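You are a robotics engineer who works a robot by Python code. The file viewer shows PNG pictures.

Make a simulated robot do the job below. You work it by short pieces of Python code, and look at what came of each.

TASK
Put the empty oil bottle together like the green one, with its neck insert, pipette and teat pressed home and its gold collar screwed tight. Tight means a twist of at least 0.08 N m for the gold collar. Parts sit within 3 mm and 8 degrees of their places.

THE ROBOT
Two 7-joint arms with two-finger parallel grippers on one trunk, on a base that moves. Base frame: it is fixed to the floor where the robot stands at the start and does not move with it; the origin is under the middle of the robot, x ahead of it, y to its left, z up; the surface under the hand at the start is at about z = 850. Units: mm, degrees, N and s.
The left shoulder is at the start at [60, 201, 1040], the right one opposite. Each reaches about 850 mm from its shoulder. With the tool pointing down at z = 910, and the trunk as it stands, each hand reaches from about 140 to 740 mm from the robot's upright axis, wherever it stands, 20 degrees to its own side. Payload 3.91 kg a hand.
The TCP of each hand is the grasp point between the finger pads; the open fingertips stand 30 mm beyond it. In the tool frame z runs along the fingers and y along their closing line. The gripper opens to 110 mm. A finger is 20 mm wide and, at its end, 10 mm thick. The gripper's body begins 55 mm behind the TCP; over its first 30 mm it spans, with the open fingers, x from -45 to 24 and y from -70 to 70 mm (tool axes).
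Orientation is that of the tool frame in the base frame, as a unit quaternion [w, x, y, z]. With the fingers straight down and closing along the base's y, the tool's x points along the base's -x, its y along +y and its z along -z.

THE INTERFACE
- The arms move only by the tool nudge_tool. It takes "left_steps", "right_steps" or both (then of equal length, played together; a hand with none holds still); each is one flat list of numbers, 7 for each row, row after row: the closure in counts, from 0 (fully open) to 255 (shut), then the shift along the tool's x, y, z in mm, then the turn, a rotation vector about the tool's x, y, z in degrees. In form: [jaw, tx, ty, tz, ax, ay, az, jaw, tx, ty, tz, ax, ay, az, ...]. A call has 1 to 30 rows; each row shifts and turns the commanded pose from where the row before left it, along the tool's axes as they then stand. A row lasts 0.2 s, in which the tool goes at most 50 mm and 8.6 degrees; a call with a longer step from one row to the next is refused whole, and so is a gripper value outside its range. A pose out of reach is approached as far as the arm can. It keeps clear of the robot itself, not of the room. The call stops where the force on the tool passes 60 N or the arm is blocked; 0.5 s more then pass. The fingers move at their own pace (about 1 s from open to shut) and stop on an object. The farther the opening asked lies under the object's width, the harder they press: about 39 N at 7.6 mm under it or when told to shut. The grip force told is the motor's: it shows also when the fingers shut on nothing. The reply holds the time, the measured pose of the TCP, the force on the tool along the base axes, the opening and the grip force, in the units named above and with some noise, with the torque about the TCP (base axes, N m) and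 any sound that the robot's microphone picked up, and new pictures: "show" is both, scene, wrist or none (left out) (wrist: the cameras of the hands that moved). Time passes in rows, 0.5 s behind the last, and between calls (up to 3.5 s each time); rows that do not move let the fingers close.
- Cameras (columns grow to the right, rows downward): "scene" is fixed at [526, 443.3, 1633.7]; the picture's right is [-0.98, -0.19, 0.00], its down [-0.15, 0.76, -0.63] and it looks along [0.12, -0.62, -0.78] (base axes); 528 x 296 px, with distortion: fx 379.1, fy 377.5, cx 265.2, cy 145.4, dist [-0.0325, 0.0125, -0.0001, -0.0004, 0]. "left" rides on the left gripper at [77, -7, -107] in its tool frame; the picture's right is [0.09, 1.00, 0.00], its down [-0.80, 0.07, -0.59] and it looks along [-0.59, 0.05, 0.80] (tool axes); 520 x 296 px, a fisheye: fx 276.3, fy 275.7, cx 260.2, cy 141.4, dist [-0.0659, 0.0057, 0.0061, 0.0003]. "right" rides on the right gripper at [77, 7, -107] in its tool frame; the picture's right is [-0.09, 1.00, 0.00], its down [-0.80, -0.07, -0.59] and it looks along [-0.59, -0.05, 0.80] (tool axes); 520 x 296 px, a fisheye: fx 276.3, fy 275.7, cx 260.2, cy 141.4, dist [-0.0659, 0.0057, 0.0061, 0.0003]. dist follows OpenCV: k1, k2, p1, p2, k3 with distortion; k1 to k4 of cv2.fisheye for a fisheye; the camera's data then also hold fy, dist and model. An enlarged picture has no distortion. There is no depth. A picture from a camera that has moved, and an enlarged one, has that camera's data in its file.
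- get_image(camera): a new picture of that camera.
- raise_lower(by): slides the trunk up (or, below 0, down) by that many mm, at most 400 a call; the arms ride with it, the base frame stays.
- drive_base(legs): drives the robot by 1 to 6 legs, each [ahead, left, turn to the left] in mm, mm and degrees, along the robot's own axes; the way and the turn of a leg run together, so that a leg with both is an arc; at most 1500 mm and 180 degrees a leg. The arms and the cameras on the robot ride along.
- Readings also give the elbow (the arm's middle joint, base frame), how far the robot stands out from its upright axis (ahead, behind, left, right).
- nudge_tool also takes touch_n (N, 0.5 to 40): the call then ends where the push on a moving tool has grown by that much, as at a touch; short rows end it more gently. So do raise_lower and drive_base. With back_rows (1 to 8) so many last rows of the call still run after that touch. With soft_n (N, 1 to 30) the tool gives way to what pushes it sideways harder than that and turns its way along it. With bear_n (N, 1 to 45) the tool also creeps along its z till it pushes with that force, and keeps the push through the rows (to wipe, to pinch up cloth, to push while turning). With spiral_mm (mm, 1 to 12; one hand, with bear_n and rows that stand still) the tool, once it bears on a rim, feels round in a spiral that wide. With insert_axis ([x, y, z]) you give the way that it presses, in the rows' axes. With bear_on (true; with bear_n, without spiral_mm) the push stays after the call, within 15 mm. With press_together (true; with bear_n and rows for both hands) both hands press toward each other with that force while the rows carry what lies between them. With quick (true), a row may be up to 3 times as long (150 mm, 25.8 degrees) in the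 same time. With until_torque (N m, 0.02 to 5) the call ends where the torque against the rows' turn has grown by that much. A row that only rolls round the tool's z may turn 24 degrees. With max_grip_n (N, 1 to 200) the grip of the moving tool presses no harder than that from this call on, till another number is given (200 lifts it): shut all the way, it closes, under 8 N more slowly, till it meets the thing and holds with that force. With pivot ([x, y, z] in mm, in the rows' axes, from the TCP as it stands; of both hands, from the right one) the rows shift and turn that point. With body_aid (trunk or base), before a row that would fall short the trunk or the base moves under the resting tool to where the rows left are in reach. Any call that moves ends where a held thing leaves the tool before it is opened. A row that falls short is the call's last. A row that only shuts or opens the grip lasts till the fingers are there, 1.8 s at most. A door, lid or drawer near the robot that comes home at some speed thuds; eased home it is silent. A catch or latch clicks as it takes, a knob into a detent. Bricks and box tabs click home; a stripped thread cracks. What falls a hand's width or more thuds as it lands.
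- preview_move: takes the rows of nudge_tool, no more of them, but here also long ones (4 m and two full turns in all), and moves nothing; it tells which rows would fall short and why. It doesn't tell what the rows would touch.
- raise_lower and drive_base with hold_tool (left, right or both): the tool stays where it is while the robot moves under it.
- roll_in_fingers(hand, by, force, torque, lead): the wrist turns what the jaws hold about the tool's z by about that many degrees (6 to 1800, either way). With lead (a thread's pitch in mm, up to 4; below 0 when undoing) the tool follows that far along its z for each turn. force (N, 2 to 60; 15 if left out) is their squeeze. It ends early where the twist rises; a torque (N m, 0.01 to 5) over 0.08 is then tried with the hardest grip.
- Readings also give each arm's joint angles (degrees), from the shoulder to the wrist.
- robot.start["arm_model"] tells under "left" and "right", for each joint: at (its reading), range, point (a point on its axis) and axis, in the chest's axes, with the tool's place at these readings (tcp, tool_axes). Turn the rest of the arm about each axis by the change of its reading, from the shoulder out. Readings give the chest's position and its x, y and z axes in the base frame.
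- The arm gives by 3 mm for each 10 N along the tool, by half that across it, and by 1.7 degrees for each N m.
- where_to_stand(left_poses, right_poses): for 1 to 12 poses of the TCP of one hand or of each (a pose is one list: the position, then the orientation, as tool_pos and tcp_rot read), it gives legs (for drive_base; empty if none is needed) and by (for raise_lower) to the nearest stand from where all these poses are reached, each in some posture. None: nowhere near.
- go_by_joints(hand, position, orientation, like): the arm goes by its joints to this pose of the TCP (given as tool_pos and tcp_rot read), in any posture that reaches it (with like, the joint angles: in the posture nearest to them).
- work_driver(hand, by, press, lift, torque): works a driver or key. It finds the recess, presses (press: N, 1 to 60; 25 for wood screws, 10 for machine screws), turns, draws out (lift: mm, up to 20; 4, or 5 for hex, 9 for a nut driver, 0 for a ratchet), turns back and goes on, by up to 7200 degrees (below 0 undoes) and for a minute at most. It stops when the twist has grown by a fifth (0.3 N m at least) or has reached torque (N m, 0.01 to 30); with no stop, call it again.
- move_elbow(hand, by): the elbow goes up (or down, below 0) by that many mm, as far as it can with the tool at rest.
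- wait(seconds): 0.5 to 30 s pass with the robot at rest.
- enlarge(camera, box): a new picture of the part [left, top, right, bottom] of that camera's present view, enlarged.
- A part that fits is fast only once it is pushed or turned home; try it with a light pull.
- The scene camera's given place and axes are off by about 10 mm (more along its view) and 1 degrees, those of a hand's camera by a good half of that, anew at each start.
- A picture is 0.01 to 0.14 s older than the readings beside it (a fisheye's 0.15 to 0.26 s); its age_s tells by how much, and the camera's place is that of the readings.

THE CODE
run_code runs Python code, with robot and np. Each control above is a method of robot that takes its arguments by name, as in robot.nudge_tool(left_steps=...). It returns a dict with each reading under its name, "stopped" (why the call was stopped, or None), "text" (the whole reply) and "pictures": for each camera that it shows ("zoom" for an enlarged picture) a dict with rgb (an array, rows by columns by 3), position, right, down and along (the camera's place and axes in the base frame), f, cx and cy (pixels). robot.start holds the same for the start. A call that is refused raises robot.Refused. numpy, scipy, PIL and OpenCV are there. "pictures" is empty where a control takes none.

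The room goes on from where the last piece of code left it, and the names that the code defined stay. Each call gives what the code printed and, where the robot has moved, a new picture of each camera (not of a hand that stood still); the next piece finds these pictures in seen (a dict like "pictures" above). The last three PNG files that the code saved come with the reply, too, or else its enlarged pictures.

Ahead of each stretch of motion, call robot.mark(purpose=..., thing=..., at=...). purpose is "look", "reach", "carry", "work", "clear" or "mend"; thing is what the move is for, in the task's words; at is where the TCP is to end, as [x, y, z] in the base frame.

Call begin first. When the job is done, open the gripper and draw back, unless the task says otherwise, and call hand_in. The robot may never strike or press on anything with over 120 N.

Request:
begin()

```text
The code runs in /workdir/runs/start0.
clock: 0.0
left_tool_pos: [360.0, 109.5, 1176.3]
left_tcp_rot: [0.0, 0.0, 1.0, 0.0]
left_wrist_force: [0.4, 0.2, -0.1]
left_torque: [0.0, 0.0, 0.0]
left_grip_width: 109.8
left_grasp_force: 0.1
left_joint angles: [-34.6, 9.0, -0.4, 88.9, -16.5, 93.5, 34.8]
left_elbow: [103.4, 290.3, 1365.6]
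right_tool_pos: [402.0, -191.1, 1138.5]
right_tcp_rot: [0.0, 0.001, 1.0, 0.0]
right_wrist_force: [-0.8, -0.2, 0.1]
right_torque: [0.0, -0.01, 0.02]
right_grip_width: 110.3
right_grasp_force: 0.2
right_joint angles: [-7.3, 9.1, 13.0, 90.7, -20.8, 87.8, 22.5]
right_elbow: [109.2, -309.7, 1359.0]
trunk travel left (down, up): [-484.0, 106.0]
robot x, y, heading: [1.2, -0.5, -0.1]
stands out: [452.0, 287.0, 363.0, 383.0]
chest position: [3.1, 0.6, 1039.2]
chest axes: [[1.0, 0.0, -0.0013], [0.0, 1.0, 0.0002], [0.0013, -0.0002, 1.0]]
at 0 s; pictures: scene, right, left
```

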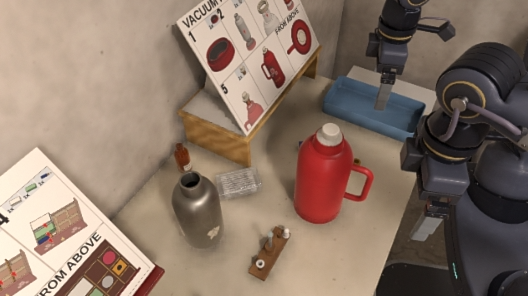

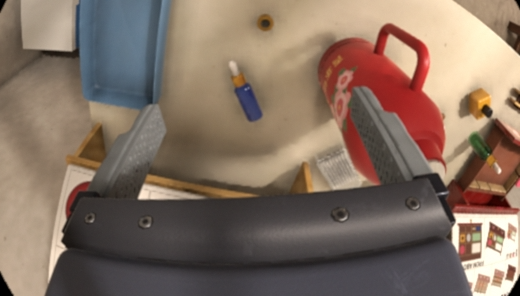

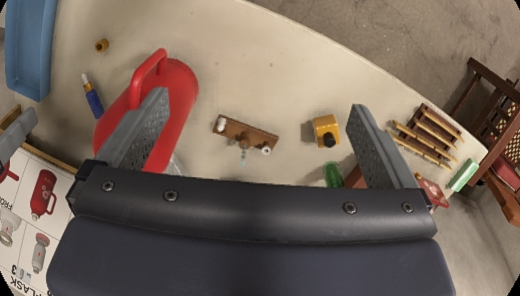

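```python
import numpy as np, cv2
from PIL import Image
print(robot.start.keys())
print(robot.start['arm_model'])
for k,p in robot.start['pictures'].items():
    print(k,{a:b for a,b in p.items() if a!='rgb'})
def up(p,name,s=3):
    Image.fromarray(p['rgb']).resize((p['rgb'].shape[1]*s,p['rgb'].shape[0]*s),Image.BICUBIC).save(name)
for k,p in robot.start['pictures'].items(): up(p,k+'.png')
```

```text
dict_keys(['stopped', 'text', 'clock', 'left_tool_pos', 'left_tcp_rot', 'left_wrist_force', 'left_torque', 'left_grip_width', 'left_grasp_force', 'left_joint angles', 'left_elbow', 'right_tool_pos', 'right_tcp_rot', 'right_wrist_force', 'right_torque', 'right_grip_width', 'right_grasp_force', 'right_joint angles', 'right_elbow', 'trunk travel left (down, up)', 'robot x, y, heading', 'stands out', 'chest position', 'chest axes', 'pictures', 'arm_model'])
{'left': {'at': [-34.56, 8.97, -0.41, 88.91, -16.48, 93.52, 34.78], 'range': [[-129.0, 129.0], [-84.0, 118.0], [-147.0, 147.0], [2.0, 152.0], [-164.0, 164.0], [-115.0, 115.0], [-172.0, 172.0]], 'point': [[58.8, 146.4, -150.9], [58.6, 201.6, 0.3], [71.5, 227.5, 97.4], [101.6, 288.0, 324.2], [183.5, 231.2, 330.5], [357.4, 110.4, 343.8], [357.5, 110.4, 273.8]], 'axis': [[-0.0012, 0.3431, 0.9393], [0.5676, 0.7736, -0.2818], [-0.1272, -0.2558, -0.9584], [0.5617, 0.7777, -0.2821], [-0.8198, 0.5692, -0.063], [0.5703, 0.8214, 0.001], [-0.0018, 0.0001, 1.0]], 'slides': [False, False, False, False, False, False, False], 'tcp': [357.8, 110.4, 138.8], 'tool_axes': [[-1.0, -0.0001, -0.0018], [-0.0001, 1.0, -0.0001], [0.0018, -0.0001, -1.0]]}, 'right': {'at': [-7.28, 9.11, 13.03, 90.75, -20.82, 87.76, 22.51], 'range': [[-129.0, 129.0], [-84.0, 118.0], [-147.0, 147.0], [2.0, 152.0], [-164.0, 164.0], [-115.0, 115.0], [-172.0, 172.0]], 'point':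 [[58.8, -146.1, -150.9], [58.6, -201.2, 0.3], [74.4, -233.6, 95.1], [111.3, -309.2, 316.3], [203.5, -271.1, 312.5], [399.5, -190.2, 304.6], [399.6, -190.2, 234.6]], 'axis': [[0.0012, 0.3427, -0.9394], [-0.1272, 0.9318, 0.3398], [0.1558, -0.3196, 0.9347], [-0.3447, 0.8691, 0.3546], [0.9236, 0.3816, -0.0374], [-0.3819, 0.9242, -0.0006], [0.0018, 0.0001, -1.0]], 'slides': [False, False, False, False, False, False, False], 'tcp': [399.8, -190.2, 99.6], 'tool_axes': [[-1.0, 0.0009, -0.0018], [0.0009, 1.0, 0.0001], [0.0018, 0.0001, -1.0]]}}
scene {'position': array([ 526. ,  443.3, 1633.7]), 'right': array([-0.9818, -0.1899,  0.    ]), 'down': array([-0.1476,  0.7631, -0.6292]), 'along': array([ 0.1195, -0.6177, -0.7773]), 'f': 379.1, 'cx': 265.2, 'cy': 145.4, 'fy': 377.5, 'dist': array([-0.0325,  0.0125, -0.0001, -0.0004,  0.    ]), 'model': 'radial', 'age_s': 0.121}
right {'position': array([ 325.9, -183.1, 1245.6]), 'right': array([ 8.89e-02,  9.96e-01, -2.00e-04]), 'down': array([ 0.8025, -0.0716,  0.5924]), 'along': array([ 0.59  , -0.0527, -0.8057]), 'f': 276.3, 'cx': 260.2, 'cy': 141.4, 'fy': 275.7, 'dist': array([-0.0659,  0.0057,  0.0061,  0.0003]), 'model': 'fisheye', 'age_s': 0.205}
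left {'position': array([ 282.6,  102.6, 1285.7]), 'right': array([-8.800e-02,  9.961e-01,  1.000e-04]), 'down': array([0.801 , 0.0707, 0.5944]), 'along': array([ 0.5921,  0.0524, -0.8042]), 'f': 276.3, 'cx': 260.2, 'cy': 141.4, 'fy': 275.7, 'dist': array([-0.0659,  0.0057,  0.0061,  0.0003]), 'model': 'fisheye', 'age_s': 0.184}
at 0 s; pictures: scene.png, right.png, left.png
```

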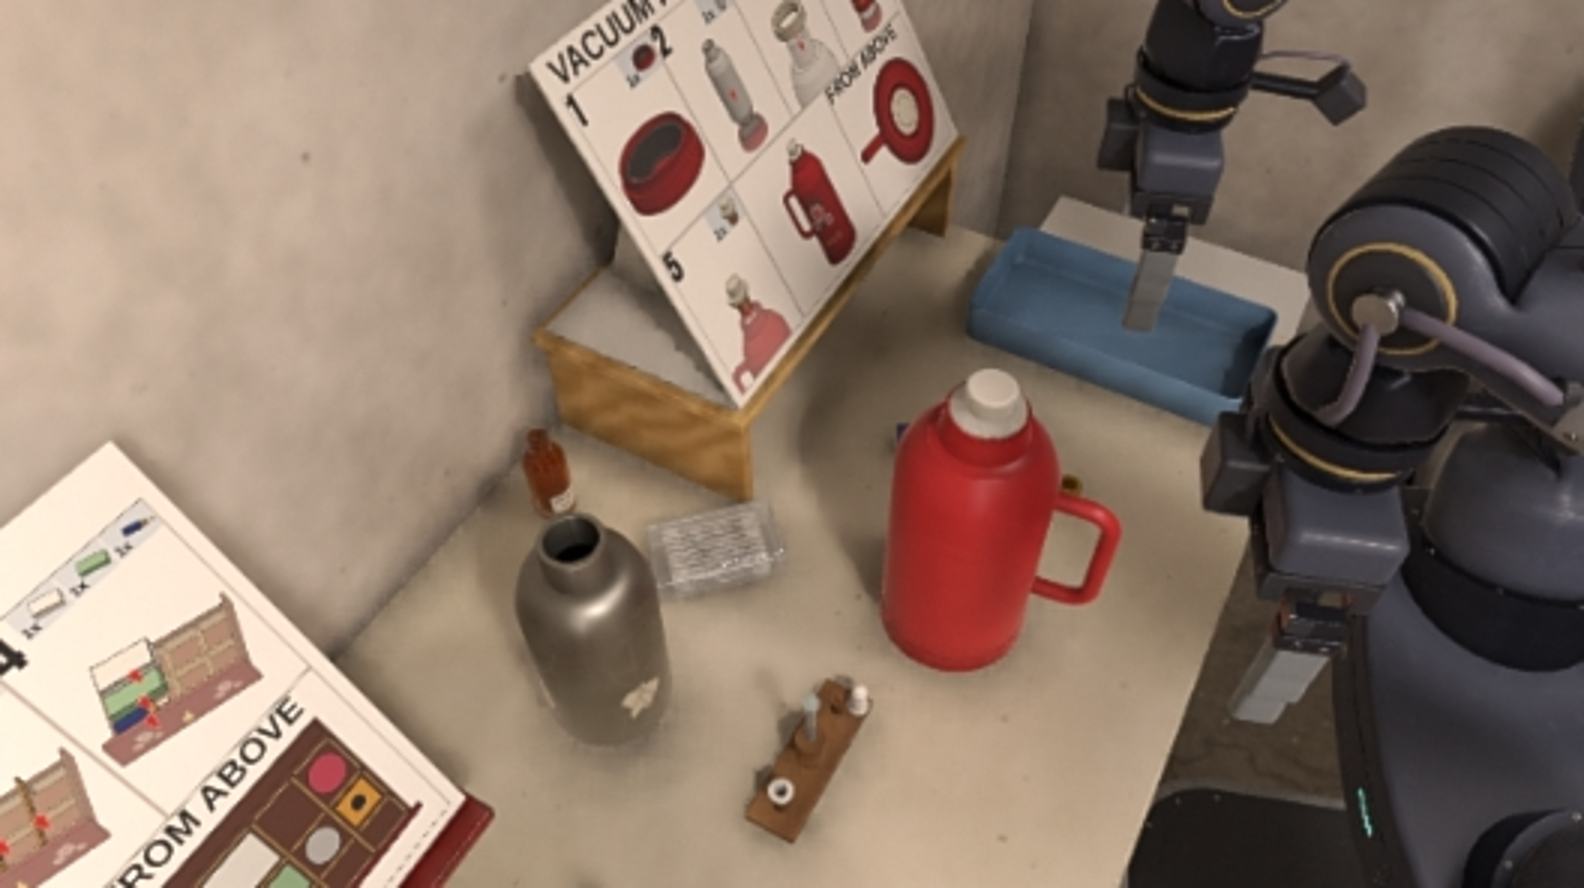

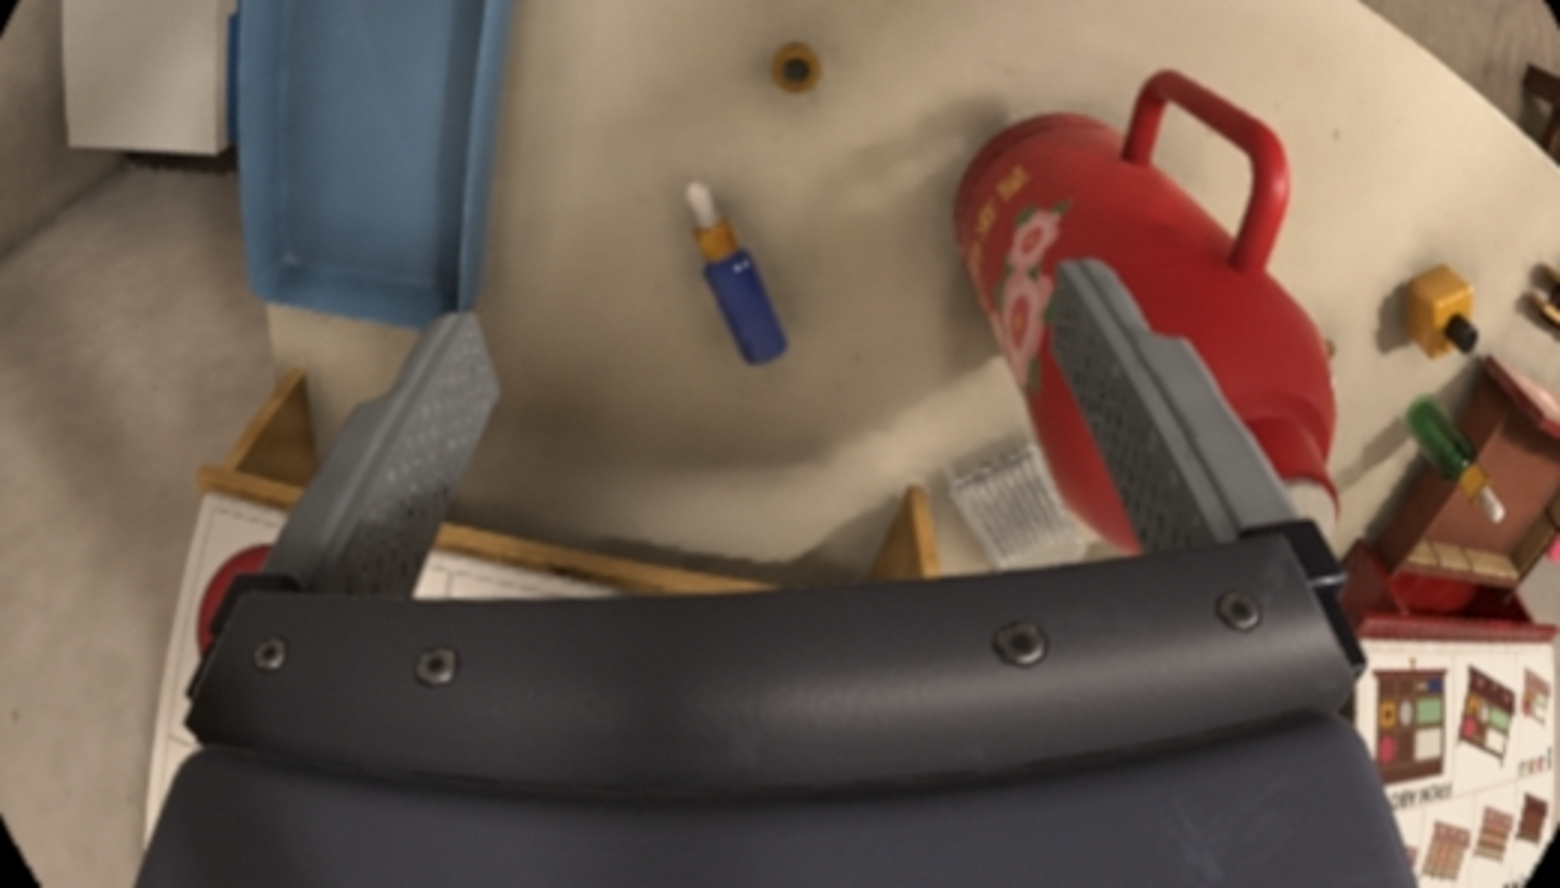

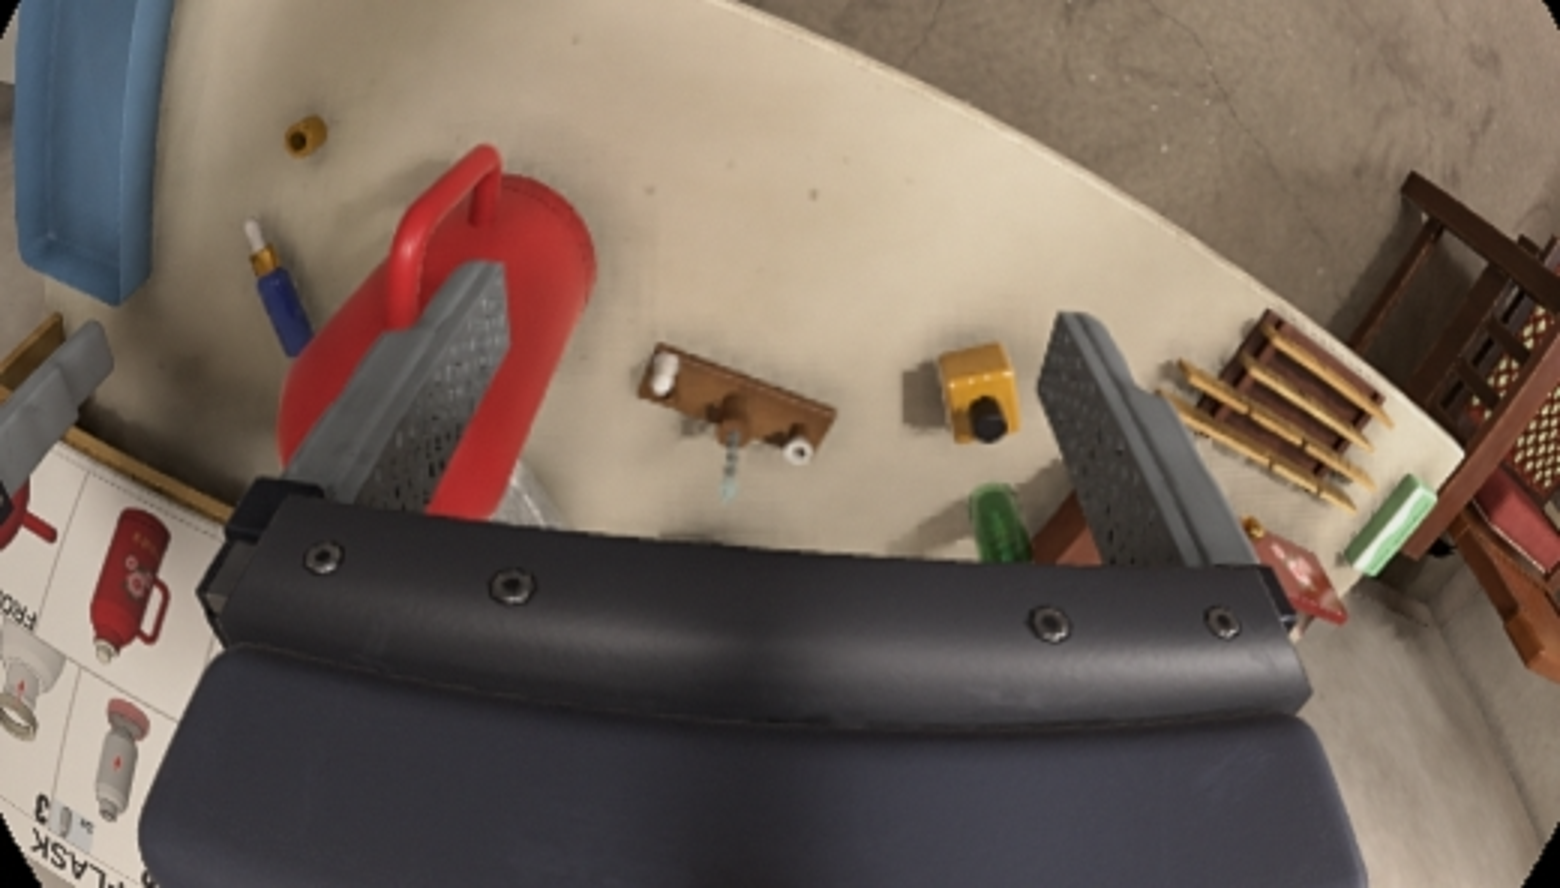

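```python
def zoom(cam,box,name=None):
    r=robot.enlarge(camera=cam,box=[int(b) for b in box]); p=r['pictures']['zoom']
    if name: Image.fromarray(p['rgb']).save(name)
    return p
z1=zoom('scene',[235,215,305,285],'a.png')
z2=zoom('scene',[155,130,215,190],'b.png')
z3=zoom('left',[200,105,290,175],'c.png')
for p in (z1,z2,z3): print(p['rgb'].shape,{a:b for a,b in p.items() if a!='rgb'})
```

```text
(296, 528, 3) {'position': array([ 526. ,  443.3, 1633.7]), 'right': array([-0.9818, -0.1899,  0.    ]), 'down': array([-0.1476,  0.7631, -0.6292]), 'along': array([ 0.1195, -0.6177, -0.7773]), 'f': 1583.8, 'cx': 243.5, 'cy': -292.4, 'age_s': 0.121}
(296, 528, 3) {'position': array([ 526. ,  443.3, 1633.7]), 'right': array([-0.9818, -0.1899,  0.    ]), 'down': array([-0.1476,  0.7631, -0.6292]), 'along': array([ 0.1195, -0.6177, -0.7773]), 'f': 1858.9, 'cx': 658.0, 'cy': 76.0, 'age_s': 0.121}
(520, 520, 3) {'position': array([ 282.6,  102.6, 1285.7]), 'right': array([-8.800e-02,  9.961e-01,  1.000e-04]), 'down': array([0.801 , 0.0707, 0.5944]), 'along': array([ 0.5921,  0.0524, -0.8042]), 'f': 1561.1, 'cx': 349.3, 'cy': 267.9, 'age_s': 0.184}
at 0 s; pictures: a.png, b.png, c.png
```

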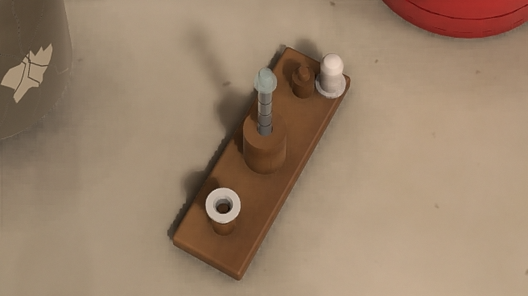

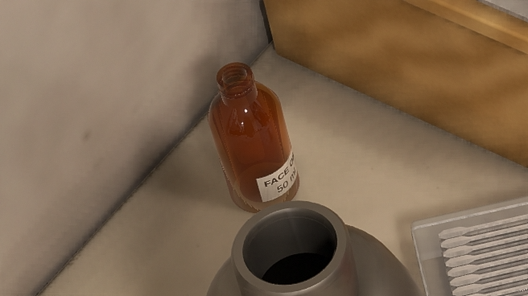

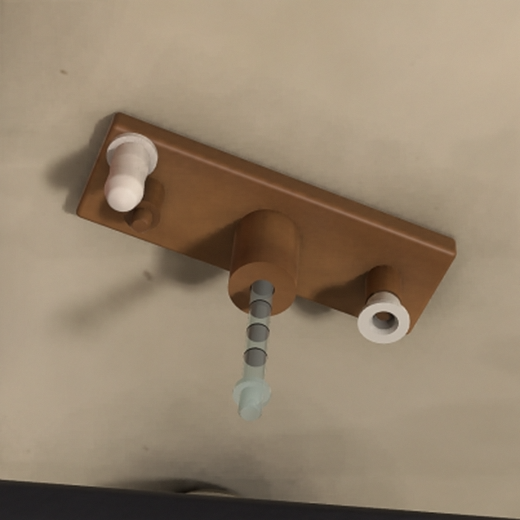

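```python
z4=zoom('right',[455,120,515,185],'a.png')
z5=zoom('right',[240,0,290,50],'b.png')
z6=zoom('right',[210,55,280,125],'c.png')
for p in (z4,z5,z6): print(p['rgb'].shape,{a:b for a,b in p.items() if a!='rgb'})
```

```text
(520, 520, 3) {'position': array([ 325.9, -183.1, 1245.6]), 'right': array([ 8.89e-02,  9.96e-01, -2.00e-04]), 'down': array([ 0.8025, -0.0716,  0.5924]), 'along': array([ 0.59  , -0.0527, -0.8057]), 'f': 864.3, 'cx': -772.1, 'cy': 202.7, 'age_s': 0.205}
(520, 520, 3) {'position': array([ 325.9, -183.1, 1245.6]), 'right': array([ 8.89e-02,  9.96e-01, -2.00e-04]), 'down': array([ 0.8025, -0.0716,  0.5924]), 'along': array([ 0.59  , -0.0527, -0.8057]), 'f': 1939.8, 'cx': 221.8, 'cy': 1157.3, 'age_s': 0.205}
(520, 520, 3) {'position': array([ 325.9, -183.1, 1245.6]), 'right': array([ 8.89e-02,  9.96e-01, -2.00e-04]), 'down': array([ 0.8025, -0.0716,  0.5924]), 'along': array([ 0.59  , -0.0527, -0.8057]), 'f': 1915.0, 'cx': 371.5, 'cy': 633.9, 'age_s': 0.205}
at 0 s; pictures: a.png, b.png, c.png
```

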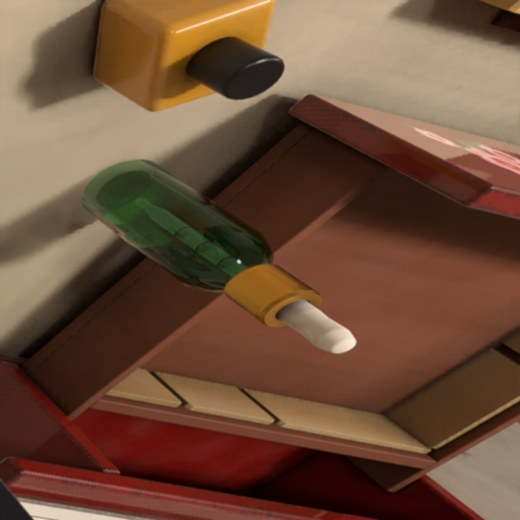

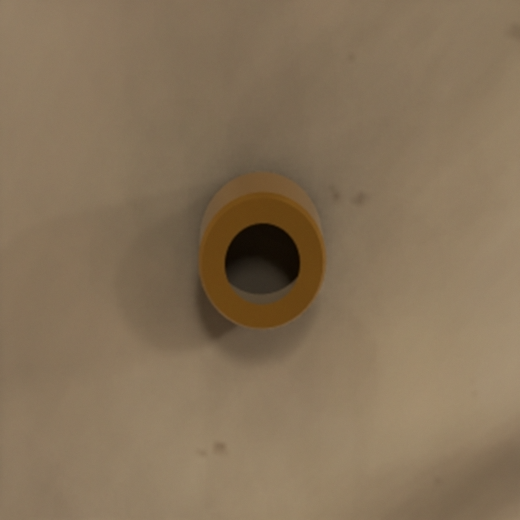

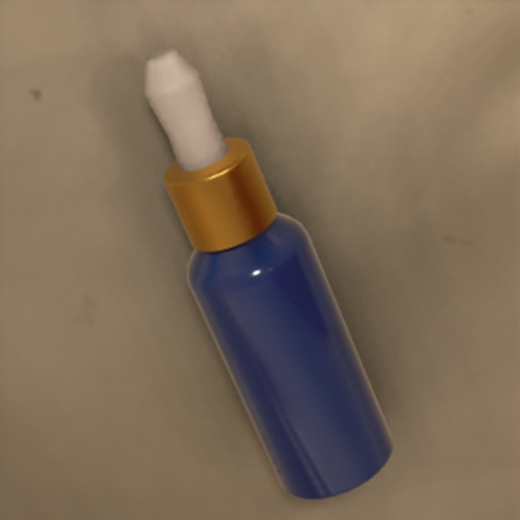

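```python
from scipy.spatial.transform import Rotation as Rot
np.set_printoptions(precision=2,suppress=True)
def ray(p,u,v):
    f=p['f']; fy=p.get('fy',f)
    K=np.array([[f,0,p['cx']],[0,fy,p['cy']],[0,0,1.]])
    pt=np.array([[[u,v]]],float)
    if p.get('model')=='fisheye': x,y=cv2.fisheye.undistortPoints(pt,K,np.array(p['dist'],float))[0,0]
    elif p.get('model')=='radial': x,y=cv2.undistortPoints(pt,K,np.array(p['dist'],float))[0,0]
    else: x,y=(u-p['cx'])/f,(v-p['cy'])/fy
    d=x*np.array(p['right'])+y*np.array(p['down'])+np.array(p['along'])
    return np.array(p['position'],float),d/np.linalg.norm(d)
def onz(p,u,v,z):
    o,d=ray(p,u,v); return o+d*(z-o[2])/d[2]
def tri(*obs):
    A=np.zeros((3,3));b=np.zeros(3);R=[]
    for p,u,v in obs:
        o,d=ray(p,u,v);M=np.eye(3)-np.outer(d,d);A+=M;b+=M@o;R.append((M,o))
    X=np.linalg.solve(A,b); return X,[round(float(np.linalg.norm(M@(X-o))),2) for M,o in R]
def proj(p,X):
    d=np.array(X,float)-np.array(p['position']); c=np.array([d@np.array(p['right']),d@np.array(p['down']),d@np.array(p['along'])])
    f=p['f']; fy=p.get('fy',f)
    K=np.array([[f,0,p['cx']],[0,fy,p['cy']],[0,0,1.]])
    if p.get('model')=='fisheye': return cv2.fisheye.projectPoints(c.reshape(1,1,3),np.zeros(3),np.zeros(3),K,np.array(p['dist'],float))[0][0,0]
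    if p.get('model')=='radial': return cv2.projectPoints(c.reshape(1,1,3),np.zeros(3),np.zeros(3),K,np.array(p['dist'],float))[0][0,0]
    return np.array([f*c[0]/c[2]+p['cx'],fy*c[1]/c[2]+p['cy']])
S0,L0,R0=[robot.start['pictures'][k] for k in('scene','left','right')]
print('insert top',tri((z1,223,205),(z3,383,322)))
print('pip top',tri((z1,265,72),(z3,250,412)))
print('teat top',tri((z1,332,58),(z3,122,198)))
print('pip holder',tri((z1,265,131),(z3,262,287)))
print('rack corners',tri((z1,173,240),(z3,410,335)),tri((z1,241,276),(z3,455,252)),tri((z1,352,77),(z3,116,124)),tri((z1,286,47),(z3,77,214)))
print('collar top',tri((z5,262,262),(L0,299/3,141/3)),tri((z5,262,262),(S0,1071/3,484/3)))
print('collar at 850',onz(z5,262,235,850))
print('bottle base',onz(z2,265,180,850))
for h in (930,940,950): print('bottle top',onz(z2,234,72,h))
print('green',tri((z4,118,190),(L0,992/3,500/3)), onz(z4,118,190,850))
print('flask base', onz(S0,952/3,615/3,850),onz(L0,520/3,250/3,850),onz(R0,1045/3,195/3,850))
print('steel base',onz(S0,612/3,690/3,850))
for nm,pts in dict(box=[(650,525),(765,500),(787,560),(665,600)],stand=[(750,497),(560,435),(945,235)],wall=[(340,650),(550,430)],edge=[(1120,880),(1245,545)]).items():
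    print(nm,[onz(S0,a/3,b/3,850) for a,b in pts])
print('edge L',[onz(L0,a/3,b/3,850) for a,b in [(730,0),(1000,120),(1250,280),(1460,450)]])
print('perfume',onz(L0,975/3,375/3,850))
```

```text
insert top (array([596.15, 147.11, 881.08]), [6.88, 6.88])
pip top (array([582.86, 105.31, 945.15]), [5.99, 5.99])
teat top (array([554.96,  60.75, 881.86]), [5.67, 5.67])
pip holder (array([582.51, 106.86, 884.63]), [7.01, 7.01])
rack corners (array([619.43, 159.79, 857.36]), [7.36, 7.36]) (array([583.06, 170.88, 856.48]), [7.23, 7.23]) (array([544.03,  56.19, 855.87]), [6.17, 6.17]) (array([581.82,  43.41, 852.97]), [6.75, 6.75])
collar top (array([ 409.61, -182.34,  851.7 ]), [2.85, 2.85]) (array([ 405.71, -181.31,  840.99]), [3.46, 3.46])
collar at 850 [ 402.4  -182.38  850.  ]
bottle base [833.51 -72.6  850.  ]
bottle top [837.75 -79.1  930.  ]
bottle top [833.32 -71.67 940.  ]
bottle top [828.89 -64.25 950.  ]
green (array([650.81, 286.74, 854.47]), [2.58, 2.58]) [651.16 289.94 850.  ]
flask base [491.07 -24.34 850.  ] [488.26 -34.97 850.  ] [479.15 -57.78 850.  ]
steel base [735.17  88.79 850.  ]
box [array([747.54, -62.47, 850.  ]), array([ 658.68, -105.94,  850.  ]), array([628.61, -50.21, 850.  ]), array([716.4 ,   5.26, 850.  ])]
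stand [array([ 671.85, -106.6 ,  850.  ]), array([ 852.21, -141.09,  850.  ]), array([ 545.51, -473.67,  850.  ])]
wall [array([951.55,  96.96, 850.  ]), array([ 862.82, -144.91,  850.  ])]
edge [array([357.15, 159.83, 850.  ]), array([ 259.59, -135.94,  850.  ])]
edge L [array([334.5 ,  81.08, 850.  ]), array([384.99, 232.89, 850.  ]), array([456.89, 431.44, 850.  ]), array([577.04, 777.17, 850.  ])]
perfume [553.32 251.57 850.  ]
at 0 s; pictures: none, as the robot has not moved
```

```python
z7=zoom('scene',[340,0,480,120],'a.png')
z8=zoom('scene',[380,90,528,250],'b.png')
z9=zoom('scene',[120,0,340,200],'c.png')
for p,n in ((z7,'a.png'),(z8,'b.png'),(z9,'c.png')): up(p,n,2)
```

```text
at 0 s; pictures: a.png, b.png, c.png
```

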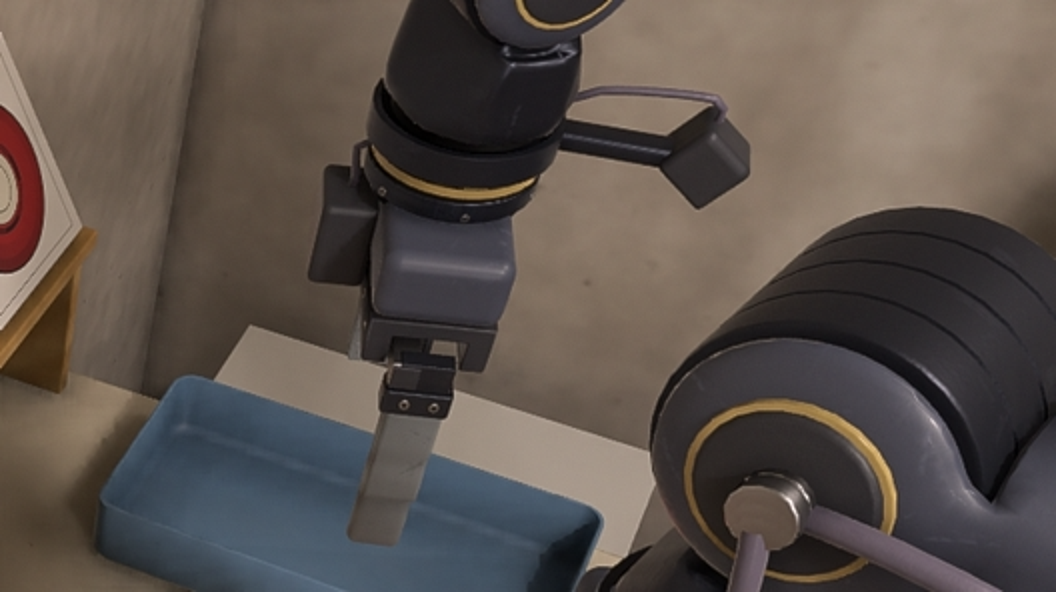

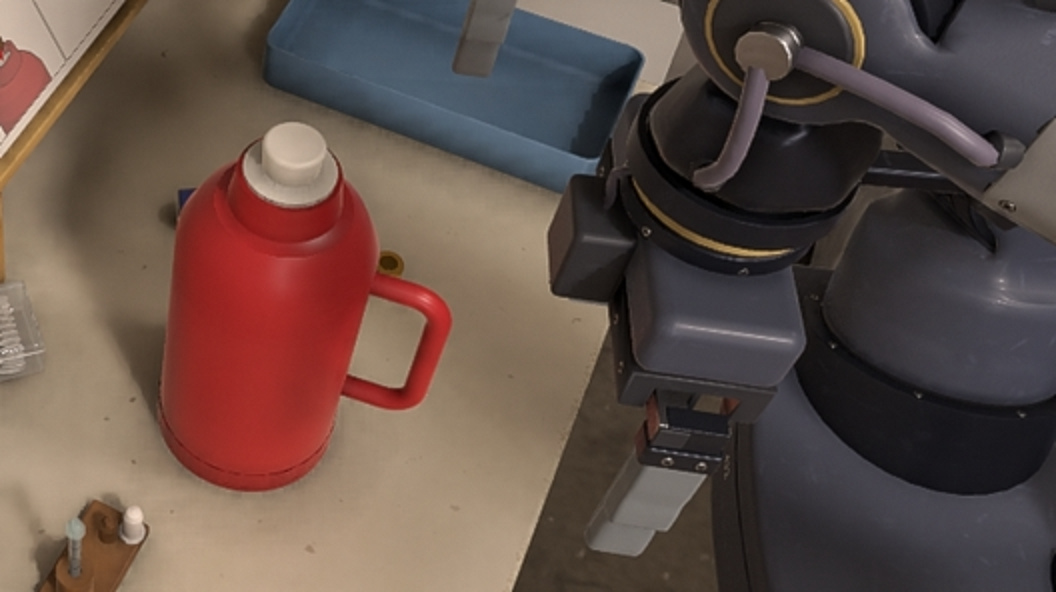

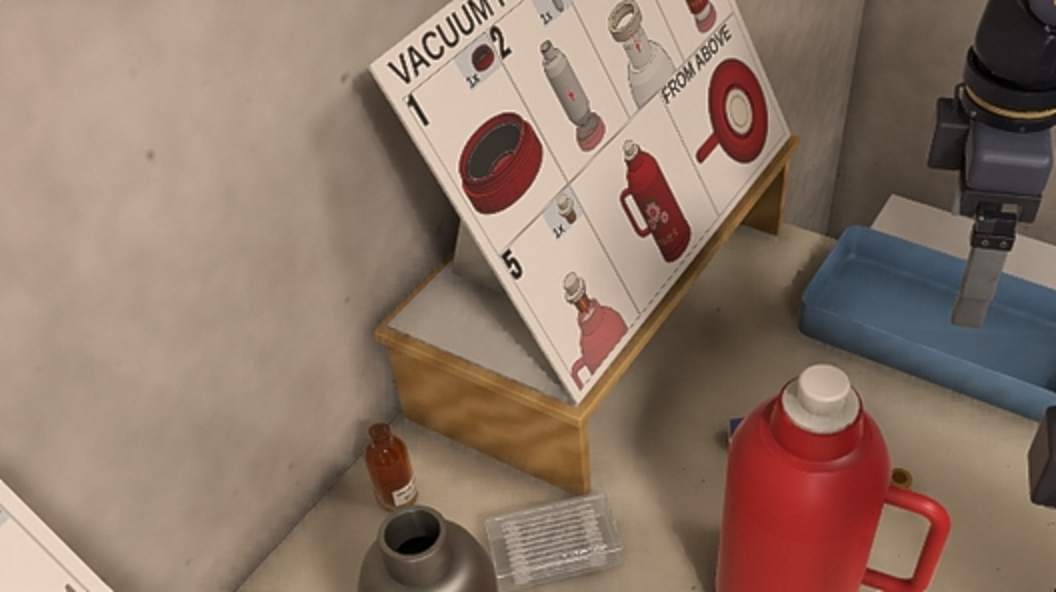

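```python
def grid(p,name,s=2,step=50,pts=None):
    im=cv2.resize(p['rgb'],None,fx=s,fy=s,interpolation=cv2.INTER_CUBIC).copy()
    if pts is not None:
        for X in pts:
            u,v=proj(p,X); cv2.drawMarker(im,(int(round((u+.5)*s)),int(round((v+.5)*s))),(0,255,255),cv2.MARKER_CROSS,12,1)
    if name: Image.fromarray(im).save(name)
    return im
def side(ims,name):
    h=max(i.shape[0] for i in ims)
    Image.fromarray(np.hstack([np.pad(i,((0,h-i.shape[0]),(0,0),(0,0))) for i in ims])).save(name)
fl1=zoom('left',[95,75,195,175]); fl2=zoom('left',[330,95,430,195])
fr1=zoom('right',[80,95,185,200]); fr2=zoom('right',[340,80,445,185])
side([fl1['rgb'],fl2['rgb']],'a.png'); side([fr1['rgb'],fr2['rgb']],'b.png')
for n in 'ab': Image.open(n+'.png').resize((1560,780),Image.BICUBIC).save(n+'.png')
zl=zoom('left',[170,0,330,160]); up(zl,'c.png',2)
```

```text
at 0 s; pictures: a.png, b.png, c.png
```

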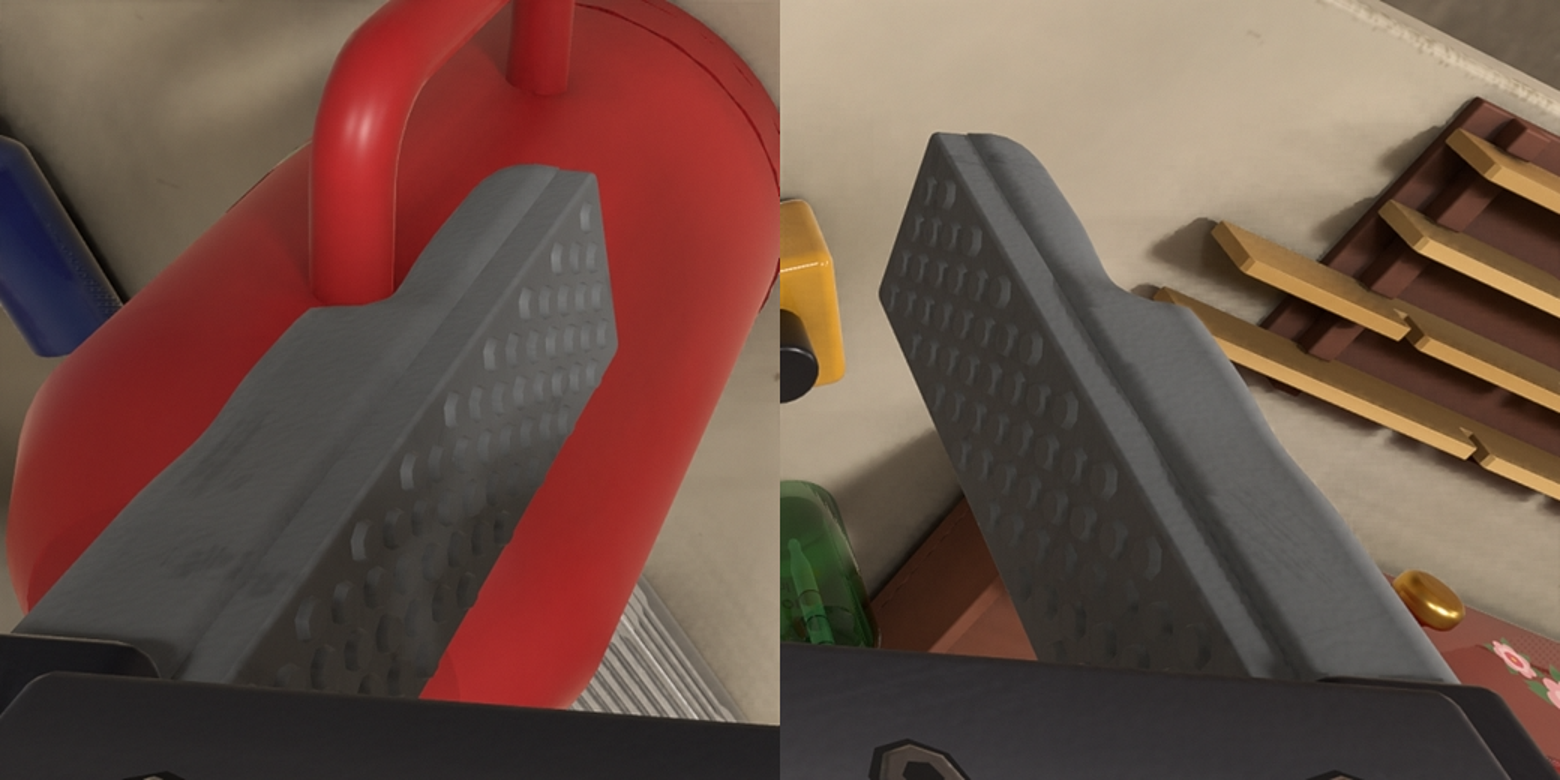

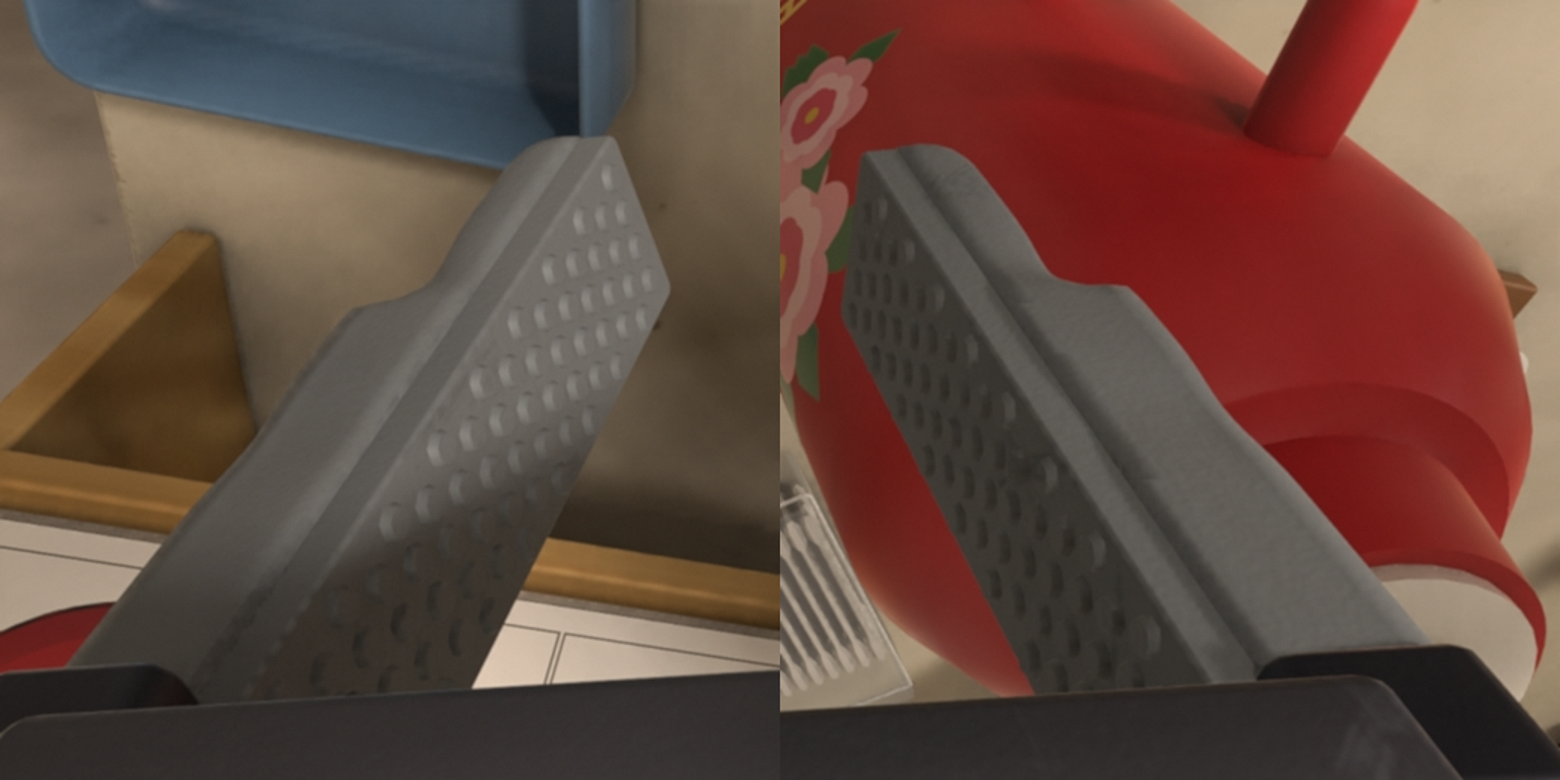

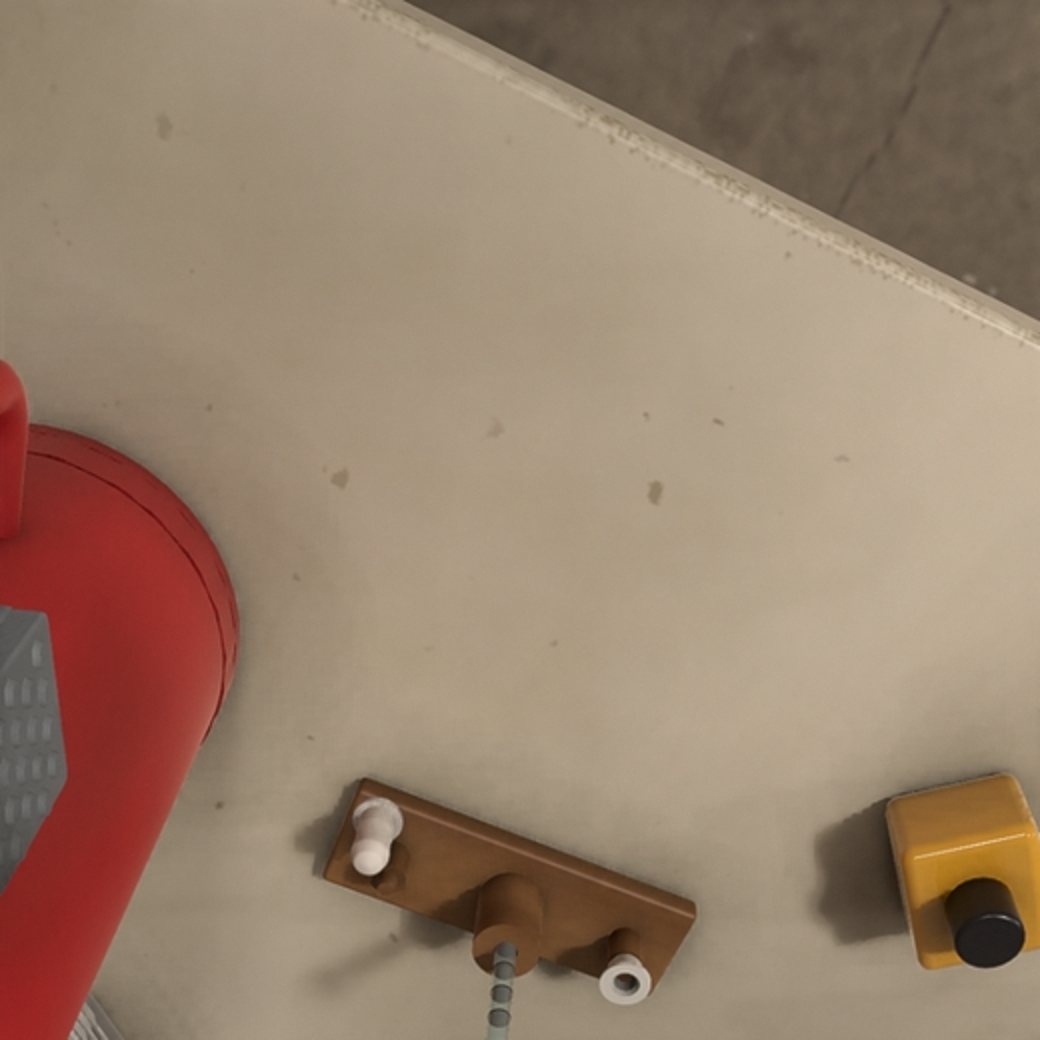

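```python
def Rq(q): return Rot.from_quat([q[1],q[2],q[3],q[0]]).as_matrix()
def qR(R):
    x,y,z,w=Rot.from_matrix(R).as_quat(); return [float(w),float(x),float(y),float(z)]
st=robot.start
for h,ps in (('left',(fl1,fl2)),('right',(fr1,fr2))):
    P=np.array(st[h+'_tool_pos']);R=Rq(st[h+'_tcp_rot'])
    print(h,'cam in tool',R.T@(ps[0]['position']-P),[R.T@ps[0][k]*100 for k in('right','down','along')])
    for p,sy in zip(ps,(-1,1)):
        for sx in (1,-1):
            print(sx,sy,(proj(p,P+R@np.array([10*sx,55*sy,30]))+.5)*1.5+np.array([780*(sy>0),0]))
zs=zoom('scene',[240,170,420,296]); up(zs,'a.png',3)
zr=zoom('right',[380,0,520,130]); up(zr,'b.png',2)
zl2=zoom('left',[20,20,140,140]); zr2=zoom('right',[150,0,330,170]); side([grid(zl2,None,1.5),grid(zr2,None,1.5)],'c.png')
r=robot.get_image(camera='left'); print(r['text']); print(r.keys())
```

```text
left cam in tool [  77.4   -6.9 -109.4] [array([ 8.8 , 99.61, -0.01]), array([-80.1 ,   7.07, -59.44]), array([-59.21,   5.24,  80.42])]
1 -1 [588.66 160.06]
-1 -1 [613.8  346.38]
1 1 [940.88 110.3 ]
-1 1 [883.04 282.47]
right cam in tool [  76.12    7.85 -107.1 ] [array([-8.69, 99.62,  0.02]), array([-80.26,  -7.  , -59.24]), array([-59.01,  -5.15,  80.57])]
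1 -1 [646.14 120.83]
-1 -1 [700.71 280.07]
1 1 [865.73 145.91]
-1 1 [843.35 312.51]
taken
dict_keys(['stopped', 'text', 'taken', 'pictures'])
at 0 s; pictures: a.png, b.png, c.png
```

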